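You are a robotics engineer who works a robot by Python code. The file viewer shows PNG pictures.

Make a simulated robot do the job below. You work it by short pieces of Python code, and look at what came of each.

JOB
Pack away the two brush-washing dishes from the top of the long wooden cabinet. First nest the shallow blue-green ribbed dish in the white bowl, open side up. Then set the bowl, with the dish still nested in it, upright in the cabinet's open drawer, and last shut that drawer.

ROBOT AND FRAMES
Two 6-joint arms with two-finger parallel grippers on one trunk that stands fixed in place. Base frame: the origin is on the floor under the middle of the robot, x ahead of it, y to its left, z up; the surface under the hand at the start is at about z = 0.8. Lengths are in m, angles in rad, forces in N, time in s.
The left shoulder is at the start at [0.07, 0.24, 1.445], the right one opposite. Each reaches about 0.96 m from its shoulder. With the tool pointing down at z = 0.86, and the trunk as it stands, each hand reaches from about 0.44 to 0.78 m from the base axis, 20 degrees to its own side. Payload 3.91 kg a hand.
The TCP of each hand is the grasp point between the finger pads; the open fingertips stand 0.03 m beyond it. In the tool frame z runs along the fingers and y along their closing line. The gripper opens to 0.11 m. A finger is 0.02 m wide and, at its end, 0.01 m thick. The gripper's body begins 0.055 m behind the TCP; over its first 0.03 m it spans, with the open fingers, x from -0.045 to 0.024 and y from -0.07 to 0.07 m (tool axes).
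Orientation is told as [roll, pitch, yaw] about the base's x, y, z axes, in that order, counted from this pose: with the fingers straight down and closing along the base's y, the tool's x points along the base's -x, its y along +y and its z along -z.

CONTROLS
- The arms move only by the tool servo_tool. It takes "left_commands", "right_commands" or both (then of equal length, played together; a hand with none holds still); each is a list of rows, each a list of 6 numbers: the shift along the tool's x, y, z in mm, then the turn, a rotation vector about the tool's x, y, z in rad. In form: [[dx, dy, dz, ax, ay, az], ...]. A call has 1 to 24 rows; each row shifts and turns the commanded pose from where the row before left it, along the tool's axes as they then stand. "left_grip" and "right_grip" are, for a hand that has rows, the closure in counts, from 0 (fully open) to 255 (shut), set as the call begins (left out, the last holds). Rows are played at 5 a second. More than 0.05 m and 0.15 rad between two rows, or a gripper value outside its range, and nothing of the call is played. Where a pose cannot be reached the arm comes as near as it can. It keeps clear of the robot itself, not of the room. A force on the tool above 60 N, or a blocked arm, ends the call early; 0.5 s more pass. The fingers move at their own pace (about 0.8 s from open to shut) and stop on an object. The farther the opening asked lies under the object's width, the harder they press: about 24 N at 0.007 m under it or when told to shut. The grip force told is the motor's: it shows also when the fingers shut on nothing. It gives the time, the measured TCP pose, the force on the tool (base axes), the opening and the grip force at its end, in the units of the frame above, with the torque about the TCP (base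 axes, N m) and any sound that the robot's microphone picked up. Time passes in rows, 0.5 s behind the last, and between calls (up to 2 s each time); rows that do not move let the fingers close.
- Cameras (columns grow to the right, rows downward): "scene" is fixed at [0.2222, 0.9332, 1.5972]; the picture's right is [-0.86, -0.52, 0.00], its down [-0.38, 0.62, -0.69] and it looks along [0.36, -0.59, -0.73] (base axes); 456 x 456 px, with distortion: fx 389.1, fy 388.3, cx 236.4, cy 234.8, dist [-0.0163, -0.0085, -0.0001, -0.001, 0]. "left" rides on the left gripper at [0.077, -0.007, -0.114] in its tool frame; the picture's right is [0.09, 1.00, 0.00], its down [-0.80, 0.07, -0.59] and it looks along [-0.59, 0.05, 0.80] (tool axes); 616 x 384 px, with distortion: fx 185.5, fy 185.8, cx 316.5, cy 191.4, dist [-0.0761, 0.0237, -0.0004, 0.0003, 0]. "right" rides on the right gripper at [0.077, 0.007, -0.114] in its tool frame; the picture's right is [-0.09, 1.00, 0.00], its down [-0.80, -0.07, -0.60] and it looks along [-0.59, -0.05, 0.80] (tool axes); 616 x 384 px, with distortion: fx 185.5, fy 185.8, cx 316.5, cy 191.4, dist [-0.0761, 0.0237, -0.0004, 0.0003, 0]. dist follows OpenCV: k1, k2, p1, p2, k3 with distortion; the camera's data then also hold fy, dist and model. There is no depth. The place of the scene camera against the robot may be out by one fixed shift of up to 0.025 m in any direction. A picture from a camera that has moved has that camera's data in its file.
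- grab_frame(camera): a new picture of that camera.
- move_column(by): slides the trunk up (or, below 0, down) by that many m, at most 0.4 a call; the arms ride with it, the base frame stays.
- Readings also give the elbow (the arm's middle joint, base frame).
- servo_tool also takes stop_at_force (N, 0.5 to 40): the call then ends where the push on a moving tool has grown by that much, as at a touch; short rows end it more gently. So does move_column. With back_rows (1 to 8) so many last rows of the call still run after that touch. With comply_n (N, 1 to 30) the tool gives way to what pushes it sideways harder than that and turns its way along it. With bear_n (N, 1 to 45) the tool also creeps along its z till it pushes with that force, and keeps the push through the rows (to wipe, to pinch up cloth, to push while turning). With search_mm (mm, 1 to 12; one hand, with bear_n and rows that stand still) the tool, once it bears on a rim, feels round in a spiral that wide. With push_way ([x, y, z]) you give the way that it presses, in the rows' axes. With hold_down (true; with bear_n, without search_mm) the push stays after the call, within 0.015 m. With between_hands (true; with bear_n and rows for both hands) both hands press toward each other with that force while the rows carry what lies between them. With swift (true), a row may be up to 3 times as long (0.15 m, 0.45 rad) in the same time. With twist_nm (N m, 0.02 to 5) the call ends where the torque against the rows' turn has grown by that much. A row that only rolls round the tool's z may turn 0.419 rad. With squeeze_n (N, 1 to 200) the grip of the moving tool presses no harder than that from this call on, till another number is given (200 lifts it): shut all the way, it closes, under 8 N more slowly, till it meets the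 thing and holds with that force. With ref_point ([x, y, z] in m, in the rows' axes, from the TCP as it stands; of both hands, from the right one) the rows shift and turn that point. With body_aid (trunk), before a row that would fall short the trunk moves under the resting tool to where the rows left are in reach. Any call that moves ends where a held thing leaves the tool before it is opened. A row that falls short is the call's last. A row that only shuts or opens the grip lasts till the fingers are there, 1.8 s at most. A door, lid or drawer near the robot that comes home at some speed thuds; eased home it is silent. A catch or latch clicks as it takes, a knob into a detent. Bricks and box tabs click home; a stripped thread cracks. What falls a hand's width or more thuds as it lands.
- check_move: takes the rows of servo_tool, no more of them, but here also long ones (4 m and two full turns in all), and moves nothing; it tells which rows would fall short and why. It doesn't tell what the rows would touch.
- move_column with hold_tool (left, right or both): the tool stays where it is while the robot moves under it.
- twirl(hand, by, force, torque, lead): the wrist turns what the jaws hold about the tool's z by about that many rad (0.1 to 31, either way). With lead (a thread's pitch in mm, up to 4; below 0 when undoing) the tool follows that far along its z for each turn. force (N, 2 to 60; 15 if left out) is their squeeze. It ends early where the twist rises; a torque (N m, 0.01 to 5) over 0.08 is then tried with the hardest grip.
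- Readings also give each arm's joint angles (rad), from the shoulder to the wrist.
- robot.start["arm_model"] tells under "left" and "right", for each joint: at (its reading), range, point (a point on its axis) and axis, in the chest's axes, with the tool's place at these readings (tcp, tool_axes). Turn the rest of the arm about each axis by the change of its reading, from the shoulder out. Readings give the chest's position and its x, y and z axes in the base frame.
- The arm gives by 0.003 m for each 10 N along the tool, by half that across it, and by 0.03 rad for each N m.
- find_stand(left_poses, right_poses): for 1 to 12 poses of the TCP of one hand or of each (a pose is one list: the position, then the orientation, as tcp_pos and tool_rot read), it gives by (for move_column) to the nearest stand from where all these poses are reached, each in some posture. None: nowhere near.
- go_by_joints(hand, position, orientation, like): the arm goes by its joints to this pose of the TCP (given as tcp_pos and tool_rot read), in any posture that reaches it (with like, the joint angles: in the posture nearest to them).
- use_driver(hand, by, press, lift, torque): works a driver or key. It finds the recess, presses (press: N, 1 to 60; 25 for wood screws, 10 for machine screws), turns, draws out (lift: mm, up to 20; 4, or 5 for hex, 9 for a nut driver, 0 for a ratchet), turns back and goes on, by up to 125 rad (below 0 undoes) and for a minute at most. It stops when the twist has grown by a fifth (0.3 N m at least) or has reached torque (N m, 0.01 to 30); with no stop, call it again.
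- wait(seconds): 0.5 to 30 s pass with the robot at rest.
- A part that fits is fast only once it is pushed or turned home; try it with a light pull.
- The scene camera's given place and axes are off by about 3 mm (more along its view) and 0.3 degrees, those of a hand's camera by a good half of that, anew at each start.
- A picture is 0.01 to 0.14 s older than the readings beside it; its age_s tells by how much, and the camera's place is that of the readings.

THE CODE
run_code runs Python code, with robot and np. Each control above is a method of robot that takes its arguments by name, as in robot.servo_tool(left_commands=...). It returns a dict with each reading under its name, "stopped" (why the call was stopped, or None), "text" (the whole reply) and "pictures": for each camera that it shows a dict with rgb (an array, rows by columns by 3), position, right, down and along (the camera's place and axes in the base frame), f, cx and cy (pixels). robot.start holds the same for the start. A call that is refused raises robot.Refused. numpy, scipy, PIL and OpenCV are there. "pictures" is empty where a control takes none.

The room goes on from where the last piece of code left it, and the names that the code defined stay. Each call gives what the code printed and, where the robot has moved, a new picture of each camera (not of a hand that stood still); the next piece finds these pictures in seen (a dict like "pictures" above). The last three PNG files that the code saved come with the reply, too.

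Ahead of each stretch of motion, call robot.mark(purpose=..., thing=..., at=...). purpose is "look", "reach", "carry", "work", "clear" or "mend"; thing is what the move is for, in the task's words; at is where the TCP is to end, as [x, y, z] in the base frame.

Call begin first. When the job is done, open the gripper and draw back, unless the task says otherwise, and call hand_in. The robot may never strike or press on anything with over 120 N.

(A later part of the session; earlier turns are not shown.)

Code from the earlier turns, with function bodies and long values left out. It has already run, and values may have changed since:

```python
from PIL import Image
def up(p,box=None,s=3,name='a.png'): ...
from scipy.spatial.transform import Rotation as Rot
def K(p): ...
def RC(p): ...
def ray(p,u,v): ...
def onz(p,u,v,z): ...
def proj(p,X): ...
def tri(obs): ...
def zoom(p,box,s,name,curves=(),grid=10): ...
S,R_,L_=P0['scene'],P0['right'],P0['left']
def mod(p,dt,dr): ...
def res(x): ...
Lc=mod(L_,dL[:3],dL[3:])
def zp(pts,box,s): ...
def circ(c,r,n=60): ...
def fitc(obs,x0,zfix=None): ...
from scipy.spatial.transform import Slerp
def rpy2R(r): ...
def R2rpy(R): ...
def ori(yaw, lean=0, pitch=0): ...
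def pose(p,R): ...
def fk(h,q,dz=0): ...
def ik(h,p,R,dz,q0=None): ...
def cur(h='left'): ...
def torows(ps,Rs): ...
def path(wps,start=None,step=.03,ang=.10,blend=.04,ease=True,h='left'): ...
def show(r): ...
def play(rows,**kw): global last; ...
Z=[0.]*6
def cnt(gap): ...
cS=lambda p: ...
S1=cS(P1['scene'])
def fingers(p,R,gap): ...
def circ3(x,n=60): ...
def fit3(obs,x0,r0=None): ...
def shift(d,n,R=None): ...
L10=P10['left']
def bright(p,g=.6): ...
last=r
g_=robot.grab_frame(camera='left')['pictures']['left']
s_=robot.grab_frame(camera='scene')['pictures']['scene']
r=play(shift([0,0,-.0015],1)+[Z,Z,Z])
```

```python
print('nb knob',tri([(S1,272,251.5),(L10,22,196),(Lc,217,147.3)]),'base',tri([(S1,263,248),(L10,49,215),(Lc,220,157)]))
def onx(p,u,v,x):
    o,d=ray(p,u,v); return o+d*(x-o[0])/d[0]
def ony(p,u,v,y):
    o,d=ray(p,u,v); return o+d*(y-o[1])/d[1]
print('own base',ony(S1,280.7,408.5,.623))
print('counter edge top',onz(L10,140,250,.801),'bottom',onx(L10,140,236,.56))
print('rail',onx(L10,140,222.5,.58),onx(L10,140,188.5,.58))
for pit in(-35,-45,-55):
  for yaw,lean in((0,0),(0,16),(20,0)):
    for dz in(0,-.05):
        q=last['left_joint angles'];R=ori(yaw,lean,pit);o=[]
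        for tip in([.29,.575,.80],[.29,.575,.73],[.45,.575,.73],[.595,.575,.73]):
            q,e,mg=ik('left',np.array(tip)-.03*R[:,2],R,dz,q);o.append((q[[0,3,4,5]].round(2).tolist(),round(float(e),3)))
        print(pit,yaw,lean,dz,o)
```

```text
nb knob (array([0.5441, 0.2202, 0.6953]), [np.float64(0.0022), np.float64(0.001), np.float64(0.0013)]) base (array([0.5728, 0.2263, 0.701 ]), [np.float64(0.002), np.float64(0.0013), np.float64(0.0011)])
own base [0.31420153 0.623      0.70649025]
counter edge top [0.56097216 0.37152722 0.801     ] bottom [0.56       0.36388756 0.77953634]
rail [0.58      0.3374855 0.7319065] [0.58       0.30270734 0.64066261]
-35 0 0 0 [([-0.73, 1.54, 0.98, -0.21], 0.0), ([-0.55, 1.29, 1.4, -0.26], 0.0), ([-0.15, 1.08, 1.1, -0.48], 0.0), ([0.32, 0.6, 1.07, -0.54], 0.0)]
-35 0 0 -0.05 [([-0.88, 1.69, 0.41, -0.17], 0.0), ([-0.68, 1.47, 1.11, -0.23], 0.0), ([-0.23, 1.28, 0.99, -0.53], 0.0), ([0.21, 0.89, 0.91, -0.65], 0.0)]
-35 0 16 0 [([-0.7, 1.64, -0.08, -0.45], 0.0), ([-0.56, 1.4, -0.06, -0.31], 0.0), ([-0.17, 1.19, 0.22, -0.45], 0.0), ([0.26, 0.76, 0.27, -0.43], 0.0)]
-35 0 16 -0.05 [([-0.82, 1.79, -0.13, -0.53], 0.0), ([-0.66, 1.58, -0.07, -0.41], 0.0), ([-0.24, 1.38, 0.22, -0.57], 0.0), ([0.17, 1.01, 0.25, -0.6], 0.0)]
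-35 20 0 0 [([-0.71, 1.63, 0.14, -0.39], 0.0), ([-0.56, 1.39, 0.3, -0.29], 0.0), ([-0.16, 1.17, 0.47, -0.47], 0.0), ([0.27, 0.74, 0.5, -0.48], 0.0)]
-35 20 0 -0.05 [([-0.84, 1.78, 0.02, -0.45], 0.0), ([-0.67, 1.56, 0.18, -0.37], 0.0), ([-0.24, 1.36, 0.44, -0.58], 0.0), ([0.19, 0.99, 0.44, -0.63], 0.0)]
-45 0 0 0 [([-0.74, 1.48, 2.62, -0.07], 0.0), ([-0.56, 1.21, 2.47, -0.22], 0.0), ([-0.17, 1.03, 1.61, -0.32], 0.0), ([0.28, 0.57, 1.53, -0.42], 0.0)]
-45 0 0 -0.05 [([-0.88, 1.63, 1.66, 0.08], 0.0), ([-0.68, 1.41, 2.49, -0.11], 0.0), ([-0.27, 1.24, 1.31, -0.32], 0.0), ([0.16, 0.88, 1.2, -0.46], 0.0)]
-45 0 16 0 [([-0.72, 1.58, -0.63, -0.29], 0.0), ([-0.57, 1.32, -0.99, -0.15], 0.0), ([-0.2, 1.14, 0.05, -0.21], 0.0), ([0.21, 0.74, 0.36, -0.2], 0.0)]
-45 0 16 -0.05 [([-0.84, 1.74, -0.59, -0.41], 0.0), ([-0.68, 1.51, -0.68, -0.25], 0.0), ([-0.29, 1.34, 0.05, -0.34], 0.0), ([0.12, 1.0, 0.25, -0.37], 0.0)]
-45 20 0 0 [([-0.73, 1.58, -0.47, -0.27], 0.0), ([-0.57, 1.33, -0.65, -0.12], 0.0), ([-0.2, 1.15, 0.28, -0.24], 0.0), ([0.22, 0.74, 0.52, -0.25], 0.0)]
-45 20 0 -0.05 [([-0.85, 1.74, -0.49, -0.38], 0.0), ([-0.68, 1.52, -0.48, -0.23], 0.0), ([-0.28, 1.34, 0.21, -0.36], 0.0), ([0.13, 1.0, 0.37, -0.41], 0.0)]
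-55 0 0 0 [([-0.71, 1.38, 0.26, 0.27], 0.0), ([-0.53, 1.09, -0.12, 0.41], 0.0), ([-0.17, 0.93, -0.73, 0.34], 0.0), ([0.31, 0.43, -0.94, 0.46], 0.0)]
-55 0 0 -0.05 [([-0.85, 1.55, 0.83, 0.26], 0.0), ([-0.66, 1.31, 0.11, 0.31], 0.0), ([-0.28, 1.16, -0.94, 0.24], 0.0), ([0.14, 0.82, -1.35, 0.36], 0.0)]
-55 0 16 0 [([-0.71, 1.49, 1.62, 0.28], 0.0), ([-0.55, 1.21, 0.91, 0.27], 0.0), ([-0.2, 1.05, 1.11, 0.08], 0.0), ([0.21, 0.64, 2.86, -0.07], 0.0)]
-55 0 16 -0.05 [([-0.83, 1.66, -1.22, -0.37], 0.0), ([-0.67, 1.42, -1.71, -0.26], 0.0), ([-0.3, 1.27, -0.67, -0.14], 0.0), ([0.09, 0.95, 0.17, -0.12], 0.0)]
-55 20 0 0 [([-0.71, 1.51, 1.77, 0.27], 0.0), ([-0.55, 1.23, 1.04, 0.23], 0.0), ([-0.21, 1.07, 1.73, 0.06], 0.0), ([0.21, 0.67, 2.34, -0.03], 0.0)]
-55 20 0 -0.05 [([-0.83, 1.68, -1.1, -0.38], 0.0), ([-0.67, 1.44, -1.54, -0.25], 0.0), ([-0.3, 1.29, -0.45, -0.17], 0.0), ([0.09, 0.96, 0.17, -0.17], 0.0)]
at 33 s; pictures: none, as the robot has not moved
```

```python
def pp(x,y,z,pit):
    R=ori(0,0,pit);return np.array([x,y,z])-R@[-.01,0,.03],R
p,R=cur()
for y in(.623,.56):
    W=[(p-.045*R[:,2],R),([.425,.57,.85],ori(0,10,-5)),([.33,(y+.57)/2,.865],ori(0,3,-15)),pp(.275,y,.82,-25),pp(.285,y,.75,-30),pp(.30,y,.724,-30)]
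    rows,ps,Rs=path(W,step=.03,blend=.025)
    rows2,ps2,Rs2=path([pp(.595,y,.724,-46)],start=W[-1],step=.025)
    q=last['left_joint angles'];print('y',y,len(rows),len(rows2))
    for a_,b_ in zip(ps+ps2,Rs+Rs2):
        q,e,mg=ik('left',a_,b_,0,q);print(a_.round(3),(a_+b_@[-.01,0,.03]).round(3),q.round(2),round(e,4))
    print(robot.check_move(left_commands=torows(ps[::2]+ps2[::2]+ps2[-1:],Rs[::2]+Rs2[::2]+Rs2[-1:]))['text'])
```

```text
y 0.623 17 14
[0.448 0.575 0.718] [0.458 0.584 0.69 ] [ 0.18  0.44  0.    0.83  0.16 -1.01 -0.16] 0.0
[0.448 0.573 0.728] [0.458 0.581 0.699] [ 0.16  0.44  0.    0.89  0.17 -1.05 -0.15] 0.0
[0.448 0.568 0.746] [0.458 0.576 0.717] [ 0.13  0.46  0.    0.99  0.18 -1.12 -0.13] 0.0
[0.445 0.564 0.773] [0.455 0.572 0.744] [ 0.07  0.49  0.    1.12  0.23 -1.19 -0.11] 0.0
[0.438 0.566 0.8  ] [0.449 0.573 0.771] [ 0.01  0.54  0.    1.24  0.32 -1.24 -0.1 ] 0.0
[0.431 0.568 0.827] [0.443 0.574 0.798] [-0.04  0.61  0.    1.35  0.42 -1.26 -0.07] 0.0
[0.418 0.572 0.847] [0.43  0.577 0.818] [-0.11  0.68  0.    1.43  0.53 -1.25 -0.04] 0.0
[0.394 0.579 0.855] [0.408 0.583 0.827] [-0.22  0.76  0.    1.5   0.64 -1.15  0.  ] 0.0
[0.367 0.586 0.859] [0.383 0.589 0.832] [-0.34  0.85  0.    1.55  0.74 -1.02  0.04] 0.0
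[0.34  0.594 0.862] [0.357 0.596 0.836] [-0.47  0.93  0.    1.58  0.84 -0.87  0.06] 0.0
[0.314 0.602 0.86 ] [0.333 0.603 0.834] [-0.59  0.99  0.    1.59  0.91 -0.7   0.07] 0.0
[0.288 0.611 0.853] [0.308 0.612 0.828] [-0.69  1.03  0.    1.57  0.98 -0.53  0.04] 0.0
[0.265 0.619 0.844] [0.287 0.619 0.82 ] [-0.75  1.03  0.    1.53  1.09 -0.38 -0.07] 0.0
[0.256 0.623 0.825] [0.278 0.623 0.802] [-0.73  0.96  0.    1.46  1.22 -0.33 -0.27] 0.0
[0.258 0.623 0.797] [0.281 0.623 0.775] [-0.65  0.87  0.    1.37  1.33 -0.34 -0.49] 0.0
[0.265 0.623 0.77 ] [0.288 0.623 0.749] [-0.56  0.79  0.    1.26  1.46 -0.34 -0.72] 0.0
[0.272 0.623 0.753] [0.295 0.623 0.732] [-0.5   0.75  0.    1.19  1.48 -0.37 -0.8 ] 0.0
[0.276 0.623 0.745] [0.3   0.623 0.724] [-0.47  0.73  0.    1.15  1.49 -0.38 -0.84] 0.0
[0.276 0.623 0.745] [0.3   0.623 0.724] [-0.47  0.73  0.    1.15  1.49 -0.38 -0.84] 0.0
[0.284 0.623 0.745] [0.308 0.623 0.724] [-0.45  0.73  0.    1.14  1.49 -0.38 -0.85] 0.0
[0.301 0.623 0.744] [0.325 0.623 0.724] [-0.41  0.72  0.    1.12  1.48 -0.39 -0.86] 0.0
[0.325 0.623 0.744] [0.349 0.623 0.724] [-0.35  0.7   0.    1.08  1.48 -0.4  -0.88] 0.0
[0.349 0.623 0.743] [0.374 0.623 0.724] [-0.29  0.68  0.    1.04  1.49 -0.41 -0.92] 0.0
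[0.373 0.623 0.743] [0.399 0.623 0.724] [-0.23  0.67  0.    0.99  1.5  -0.43 -0.96] 0.0
[0.397 0.623 0.742] [0.423 0.623 0.724] [-0.16  0.65  0.    0.94  1.51 -0.43 -1.01] 0.0
[0.421 0.623 0.741] [0.448 0.623 0.724] [-0.09  0.63  0.    0.88  1.53 -0.44 -1.07] 0.0
[0.446 0.623 0.741] [0.472 0.623 0.724] [-0.02  0.61  0.    0.81  1.56 -0.45 -1.14] 0.0
[0.47  0.623 0.74 ] [0.497 0.623 0.724] [ 0.06  0.59  0.    0.73  1.61 -0.46 -1.22] 0.0
[0.494 0.623 0.739] [0.521 0.623 0.724] [ 0.14  0.57  0.    0.63  1.66 -0.47 -1.33] 0.0
[0.518 0.623 0.739] [0.546 0.623 0.724] [ 0.24  0.55  0.    0.5   1.75 -0.48 -1.47] 0.0
[0.542 0.623 0.738] [0.57  0.623 0.724] [ 0.38  0.53  0.    0.28  1.88 -0.51 -1.7 ] 0.0
[0.558 0.623 0.738] [0.587 0.623 0.724] [ 0.5   0.52  0.    0.1   1.98 -0.54 -1.88] 0.0048
[0.566 0.623 0.738] [0.595 0.623 0.724] [ 0.5   0.52  0.    0.1   1.98 -0.53 -1.88] 0.0087
left hand would fall short: row 16, 17 (row 16: joint 3 at its end (1 is at the shoulder); short by 0.011 m and 0.017 rad; the last pose is in reach with the trunk moved by -0.1 m; with body_aid the robot looks for a place from which the rows are in reach)
y 0.56 16 14
[0.448 0.575 0.718] [0.458 0.584 0.69 ] [ 0.18  0.44  0.    0.83  0.16 -1.01 -0.16] 0.0
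[0.448 0.572 0.728] [0.458 0.581 0.699] [ 0.16  0.44  0.    0.89  0.17 -1.05 -0.15] 0.0
[0.448 0.567 0.747] [0.458 0.576 0.718] [ 0.12  0.46  0.    1.    0.18 -1.12 -0.13] 0.0
[0.444 0.564 0.775] [0.455 0.572 0.747] [ 0.07  0.49  0.    1.14  0.23 -1.2  -0.11] 0.0
[0.437 0.566 0.804] [0.448 0.573 0.775] [ 0.01  0.55  0.    1.26  0.34 -1.24 -0.09] 0.0
[0.429 0.568 0.832] [0.441 0.574 0.803] [-0.05  0.62  0.    1.37  0.44 -1.26 -0.06] 0.0
[0.412 0.569 0.85 ] [0.425 0.574 0.822] [-0.14  0.7   0.    1.46  0.55 -1.23 -0.02] 0.0
[0.384 0.568 0.856] [0.399 0.571 0.829] [-0.27  0.77  0.    1.55  0.65 -1.13  0.04] 0.0
[0.355 0.566 0.861] [0.371 0.569 0.834] [-0.4   0.85  0.    1.61  0.73 -0.99  0.09] 0.0
[0.326 0.565 0.862] [0.344 0.566 0.836] [-0.53  0.92  0.    1.66  0.79 -0.83  0.14] 0.0
[0.297 0.563 0.856] [0.317 0.564 0.831] [-0.65  0.96  0.    1.68  0.79 -0.65  0.19] 0.0
[0.27  0.561 0.847] [0.291 0.561 0.823] [-0.75  0.96  0.    1.68  0.77 -0.49  0.2 ] 0.0
[0.257 0.56  0.828] [0.279 0.56  0.806] [-0.75  0.9   0.    1.63  0.8  -0.4   0.11] 0.0
[0.258 0.56  0.8  ] [0.281 0.56  0.778] [-0.69  0.81  0.    1.53  0.88 -0.37 -0.08] 0.0
[0.264 0.56  0.772] [0.288 0.56  0.751] [-0.61  0.73  0.    1.42  1.01 -0.34 -0.3 ] 0.0
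[0.271 0.56  0.754] [0.295 0.56  0.733] [-0.55  0.69  0.    1.35  1.06 -0.35 -0.41] 0.0
[0.276 0.56  0.745] [0.3   0.56  0.724] [-0.52  0.67  0.    1.32  1.09 -0.36 -0.46] 0.0
[0.276 0.56  0.745] [0.3   0.56  0.724] [-0.52  0.67  0.    1.32  1.09 -0.36 -0.46] 0.0
[0.284 0.56  0.745] [0.308 0.56  0.724] [-0.5   0.66  0.    1.31  1.09 -0.36 -0.47] 0.0
[0.301 0.56  0.744] [0.325 0.56  0.724] [-0.47  0.65  0.    1.29  1.1  -0.37 -0.49] 0.0
[0.325 0.56  0.744] [0.349 0.56  0.724] [-0.41  0.64  0.    1.25  1.11 -0.38 -0.53] 0.0
[0.349 0.56  0.743] [0.374 0.56  0.724] [-0.35  0.62  0.    1.22  1.12 -0.39 -0.57] 0.0
[0.373 0.56  0.743] [0.399 0.56  0.724] [-0.3   0.6   0.    1.17  1.14 -0.39 -0.61] 0.0
[0.397 0.56  0.742] [0.423 0.56  0.724] [-0.24  0.59  0.    1.13  1.16 -0.4  -0.66] 0.0
[0.421 0.56  0.741] [0.448 0.56  0.724] [-0.17  0.57  0.    1.08  1.19 -0.4  -0.72] 0.0
[0.446 0.56  0.741] [0.472 0.56  0.724] [-0.11  0.55  0.    1.02  1.23 -0.4  -0.79] 0.0
[0.47 0.56 0.74] [0.497 0.56  0.724] [-0.05  0.53  0.    0.95  1.27 -0.4  -0.87] 0.0
[0.494 0.56  0.739] [0.521 0.56  0.724] [ 0.02  0.51  0.    0.88  1.33 -0.39 -0.96] 0.0
[0.518 0.56  0.739] [0.546 0.56  0.724] [ 0.1   0.5   0.    0.79  1.4  -0.39 -1.07] 0.0
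[0.542 0.56  0.738] [0.57  0.56  0.724] [ 0.18  0.48  0.    0.69  1.5  -0.39 -1.21] 0.0
[0.558 0.56  0.738] [0.587 0.56  0.724] [ 0.24  0.47  0.    0.61  1.58 -0.39 -1.32] 0.0
[0.566 0.56  0.738] [0.595 0.56  0.724] [ 0.27  0.46  0.    0.56  1.63 -0.39 -1.38] 0.0
every row is in reach
at 33 s; pictures: scene
```

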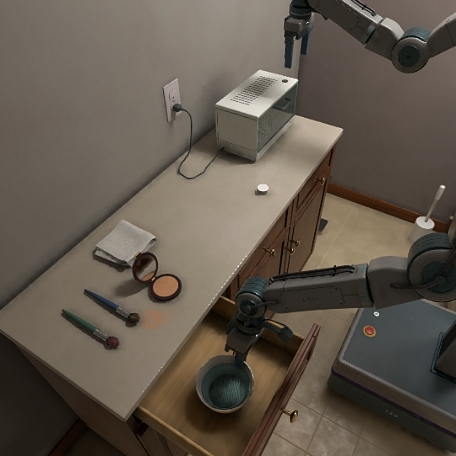

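```python
p,R=cur();y=.56
W=[(p-.045*R[:,2],R),([.425,.563,.85],ori(0,10,-5)),([.33,.561,.865],ori(0,3,-15)),pp(.275,y,.82,-25),pp(.283,y,.75,-30),pp(.295,y,.724,-30)]
rows,ps,Rs=path(W,step=.03,blend=.025)
robot.mark(purpose='clear',thing='white bowl',at=[float(v) for v in W[0][0]])
r=play([Z],left_grip=cnt(.022))
if r['left_finger_gap']>.018:
    robot.mark(purpose='reach',thing="cabinet's open drawer",at=[float(v) for v in W[-1][0]])
    r=play(rows);cmd=W[-1]
```

```text
{'stopped': None, 'time_s': 33.3, 'left_tcp_pos': [0.4473, 0.5749, 0.7186], 'left_tool_rot': [0.29, -0.001, -0.001], 'left_force': [0.6, 0.5, -0.1], 'left_mean force': [0.08, 0.08, 0.29], 'left_wrist_torque': [0.01, 0.04, 0.04], 'left_finger_gap': 0.0215, 'left_grip_force': 0.2, 'left_joint angles': [0.162, 0.438, 0.0, 0.866, 0.164, -1.025, -0.154], 'left_elbow': [0.154, 0.4144, 1.0804], "left joints allow a turn about the tool's z of": [2.793, -3.142], 'chest position': [0.0045, 0.0018, 1.4439]}
["left joints allow a turn about the tool's z of: [2.793, -3.142]"]
{'stopped': None, 'time_s': 37.1, 'left_tcp_pos': [0.273, 0.5612, 0.7441], 'left_tool_rot': [0.0, -0.526, -0.003], 'left_force': [0.2, 0.3, 0.2], 'left_wrist_torque': [0.02, 0.02, 0.01], 'left_finger_gap': 0.0215, 'left_grip_force': 0.0, 'left_joint angles': [-0.538, 0.668, 0.0, 1.326, 1.087, -0.347, -0.459], 'left_elbow': [-0.0765, 0.4946, 1.1579], "left joints allow a turn about the tool's z of": [2.443, -3.491], 'chest position': [0.0038, 0.0016, 1.4432]}
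["left joints allow a turn about the tool's z of: [2.443, -3.491]"]
at 37 s; pictures: scene, left
```

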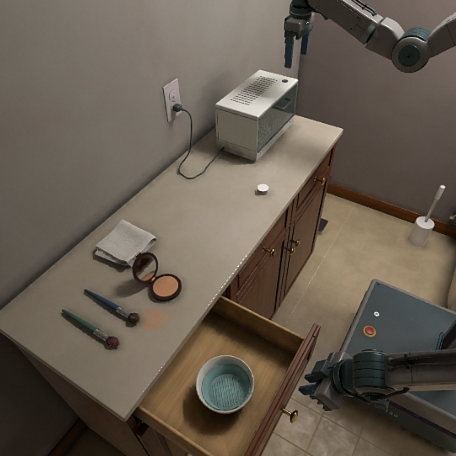

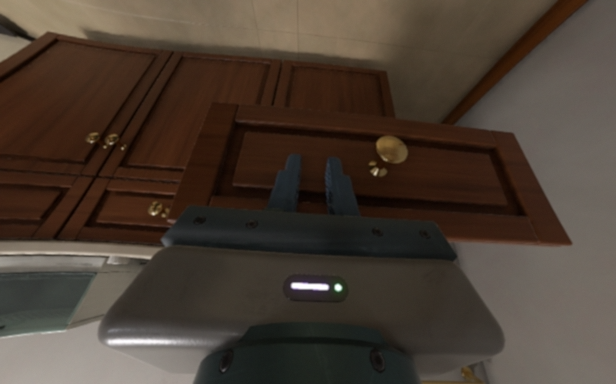

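```python
P12=dict(seen);L12=P12['left'];S12=cS(P12['scene'])
zoom(bright(S12,.8),(185,345,265,425),12,'a.png',[(circ([.449,.640,.705],.0675),'red'),(circ([.449,.640,.689],.0565),'yellow')])
zoom(bright(L12),(200,90,460,250),4.5,'b.png',[(np.array([[.316,.561+s,.724] for s in(-.016,.016)]),'lime')])
print('knob',tri([(L12,392,149.5),(S12,294,416)]),'panel top',onx(L12,250,187,.316),'bottom',onx(L12,250,132,.316),'rail',onx(L12,450,209,.314))
```

```text
knob (array([0.2803, 0.6241, 0.7039]), [np.float64(0.0031), np.float64(0.0031)]) panel top [0.316      0.49910593 0.73212837] bottom [0.316      0.48619276 0.66549722] rail [0.314      0.70009268 0.7418246 ]
at 37 s; pictures: a.png, b.png
```

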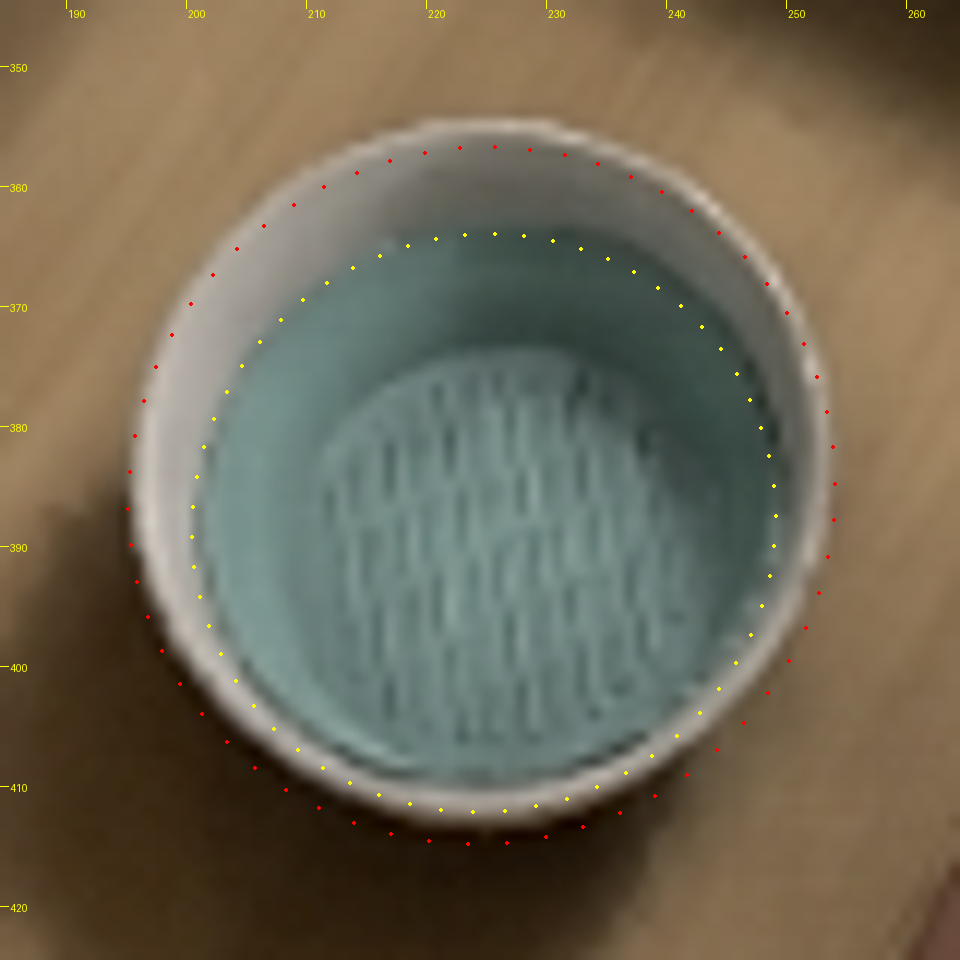

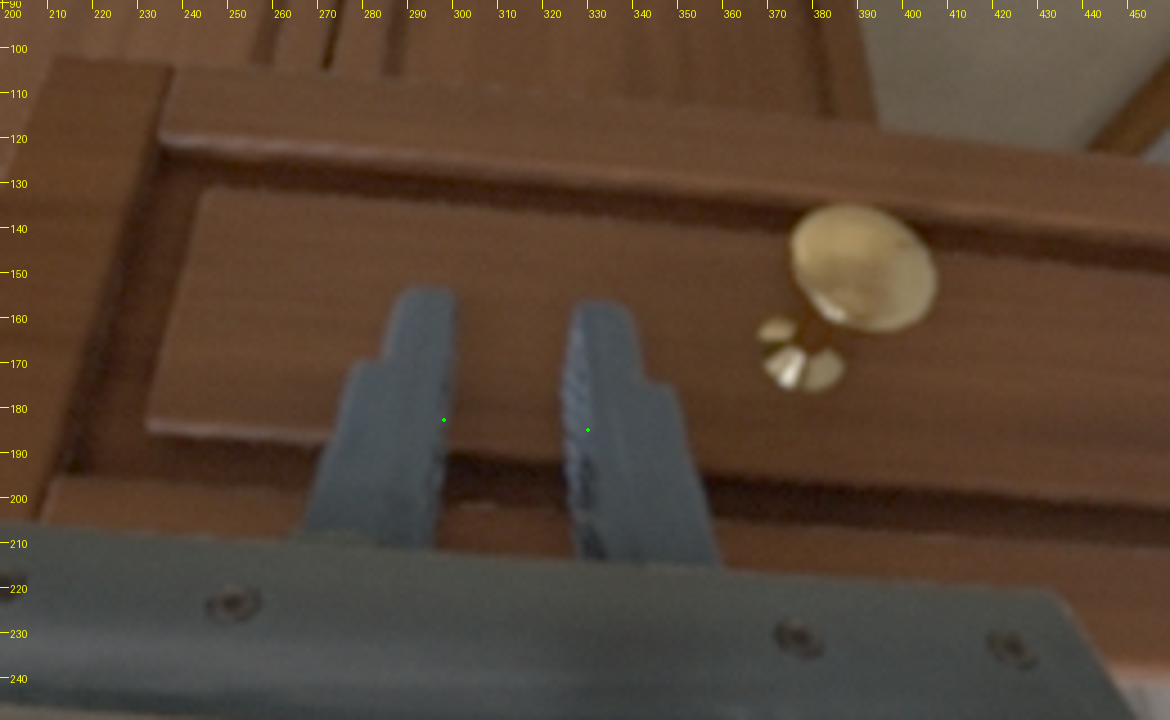

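```python
steps=np.array([8,8,6,6,8,11,14,16,16,16,16,16,16,16,16,16,15,13,11,8,5],float);steps*=.257/steps.sum()
xs=.295+np.r_[0,np.cumsum(steps)]
Wp=[pp(x,.56,np.interp(x,[.295,.311],[.724,.720]),np.interp(x,[.295,.552],[-30,-46])) for x in xs]
rows=torows([w[0] for w in Wp],[w[1] for w in Wp])
robot.mark(purpose='work',thing="cabinet's open drawer",at=[float(v) for v in pp(.578,.56,.72,-46)[0]])
r=play(rows);cmd=Wp[-1]
```

```text
{'stopped': None, 'time_s': 41.9, 'left_tcp_pos': [0.5236, 0.5591, 0.7307], 'left_tool_rot': [0.001, -0.803, -0.001], 'left_force': [-0.6, -0.6, -1.1], 'left_wrist_torque': [-0.01, 0.05, 0.03], 'left_finger_gap': 0.0216, 'left_grip_force': 0.1, 'left_joint angles': [0.108, 0.483, 0.0, 0.744, 1.606, -0.363, -1.286], 'left_elbow': [0.1298, 0.4264, 1.0845], "left joints allow a turn about the tool's z of": [1.745, -4.189], 'chest position': [0.0042, 0.0007, 1.4453]}
["left joints allow a turn about the tool's z of: [1.745, -4.189]"]
at 42 s; pictures: scene, left
```

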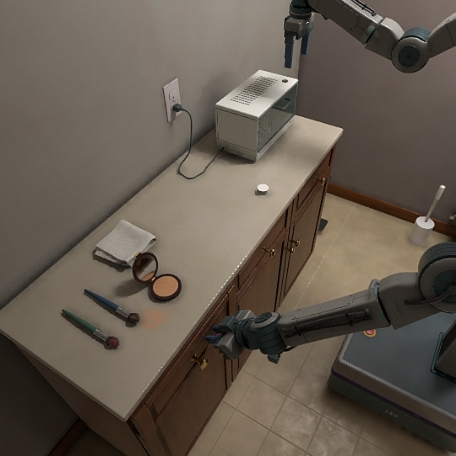

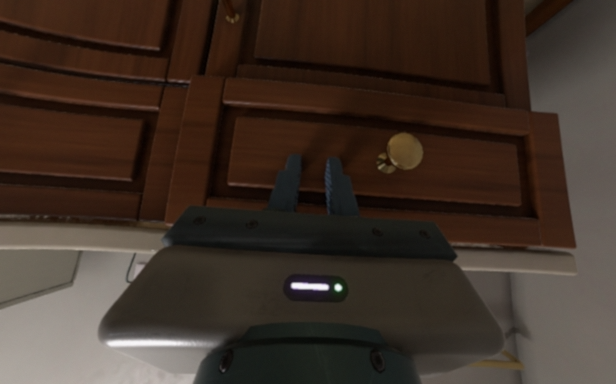

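```python
r=play(shift([.040,0,.002],10),stop_at_force=12)
```

```text
{'stopped': "stopped in row 9 (left hand): the force on the tool changed by as much as was asked; the commanded pose now lies on the row's line, as far along as the tool got", 'time_s': 44.1, 'left_tcp_pos': [0.5439, 0.5597, 0.7332], 'left_tool_rot': [0.004, -0.8, -0.004], 'left_force': [-5.2, -0.1, 0.3], 'left_wrist_torque': [0.0, 0.07, 0.08], 'left_finger_gap': 0.0215, 'left_grip_force': 0.1, 'left_joint angles': [0.176, 0.471, 0.0, 0.67, 1.606, -0.374, -1.319], 'left_elbow': [0.1522, 0.4286, 1.0891], "left joints allow a turn about the tool's z of": [1.571, -4.363], 'chest position': [0.004, 0.0003, 1.4453]}
["left joints allow a turn about the tool's z of: [1.571, -4.363]", 'heard: thud', "stopped in row 9 (left hand): the force on the tool changed by as much as was asked; the commanded pose now lies on the row's line, as far along as the tool got"]
at 44 s; pictures: scene, left
```

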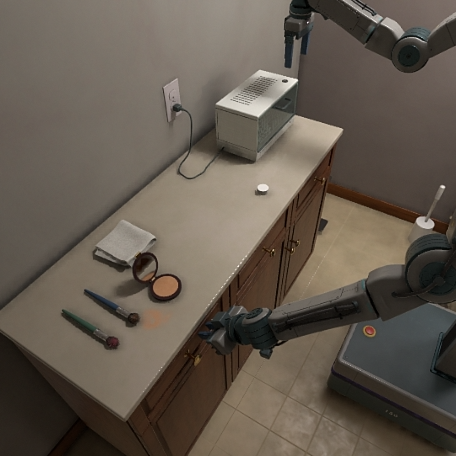

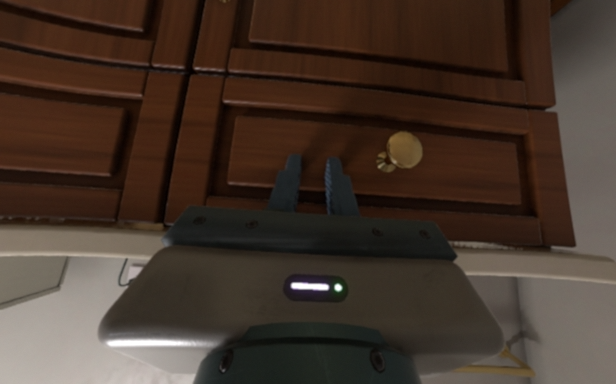

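```python
p,R=cur();d=np.array([-.16,-.04,.13])
fr=np.cumsum([0,.1,.16,.18,.18,.17,.13,.08])
ps=[p+f*d for f in fr];Rs=list(Slerp([0,1.0001],Rot.from_matrix([R,ori(0,0,-30)]))(fr).as_matrix())
robot.mark(purpose='clear',thing="cabinet's drawer",at=[float(v) for v in p+d])
r=play(torows(ps,Rs),left_grip=0)
```

```text
{'stopped': None, 'time_s': 46.3, 'left_tcp_pos': [0.385, 0.5199, 0.8635], 'left_tool_rot': [-0.004, -0.526, -0.003], 'left_force': [0.5, 0.6, 0.6], 'left_wrist_torque': [0.01, 0.01, 0.01], 'left_finger_gap': 0.1095, 'left_grip_force': 0.1, 'left_joint angles': [-0.464, 0.796, 0.0, 1.679, 0.696, -0.656, 0.122], 'left_elbow': [-0.0428, 0.5376, 1.1765], "left joints allow a turn about the tool's z of": [3.142, -2.793], 'chest position': [0.0037, 0.0009, 1.4453]}
["left joints allow a turn about the tool's z of: [3.142, -2.793]"]
at 46 s; pictures: scene, left
```

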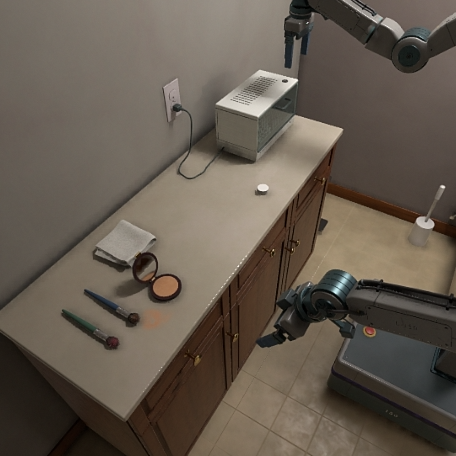

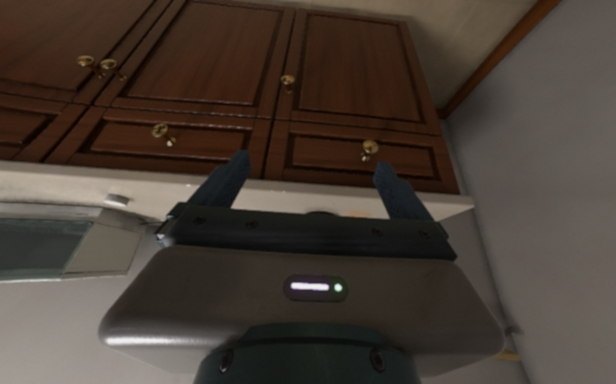

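```python
Lf=seen['left'];Sf=cS(seen['scene'])
print('own knob',onz(Lf,370.5,146.5,.70).round(3),'neighbour',onz(Lf,160,131,.70).round(3))
zoom(bright(Lf),(130,80,490,215),3.5,'a.png',grid=20)
im=np.hstack([np.asarray(S['rgb'])[60:380,40:310],np.asarray(Sf['rgb'])[60:380,40:310]]).astype(np.uint8)
Image.fromarray(im).resize((1350,800),Image.BICUBIC).save('b.png')
```

```text
own knob [0.542 0.628 0.7  ] neighbour [0.544 0.227 0.7  ]
at 46 s; pictures: a.png, b.png
```

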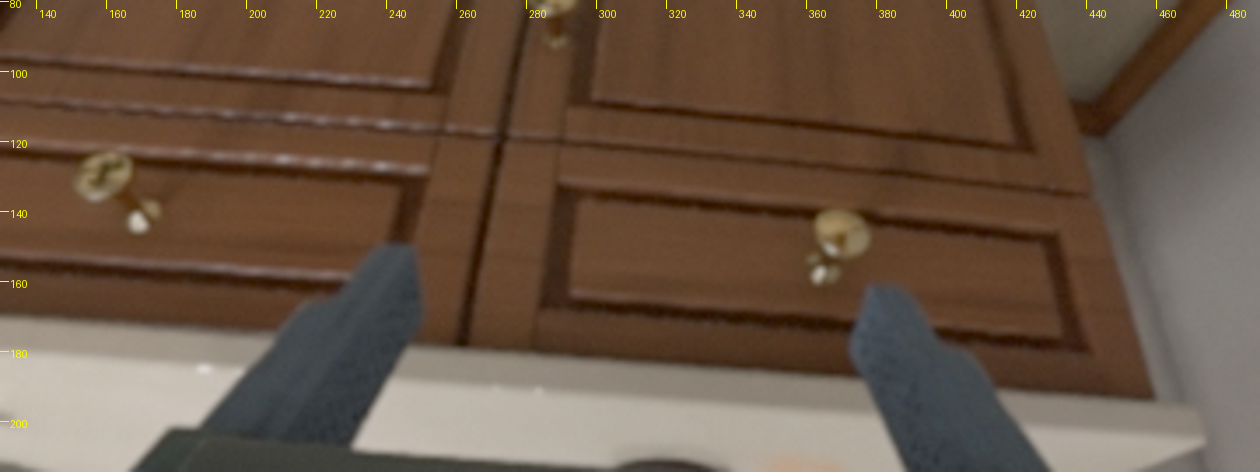

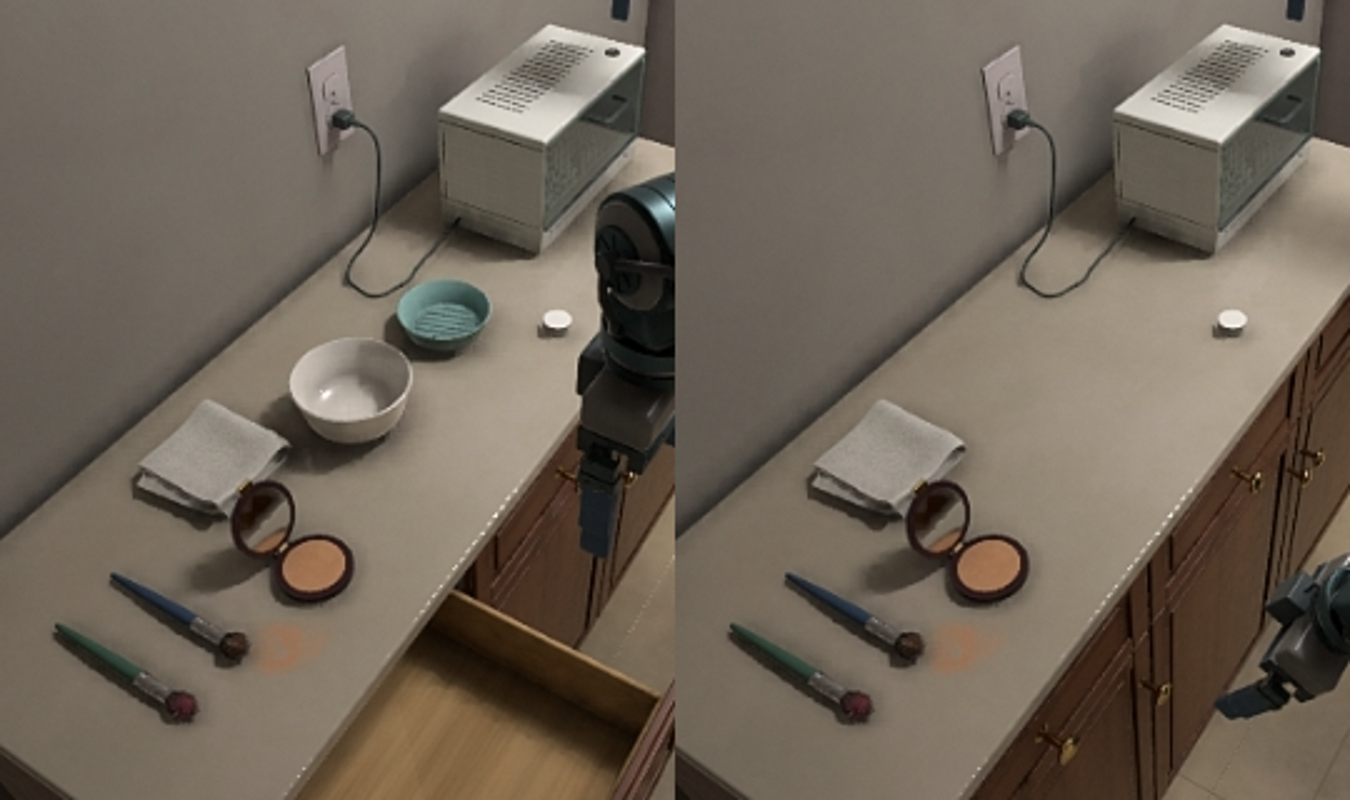

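Request:
hand_in()

```text
Handed in.
```

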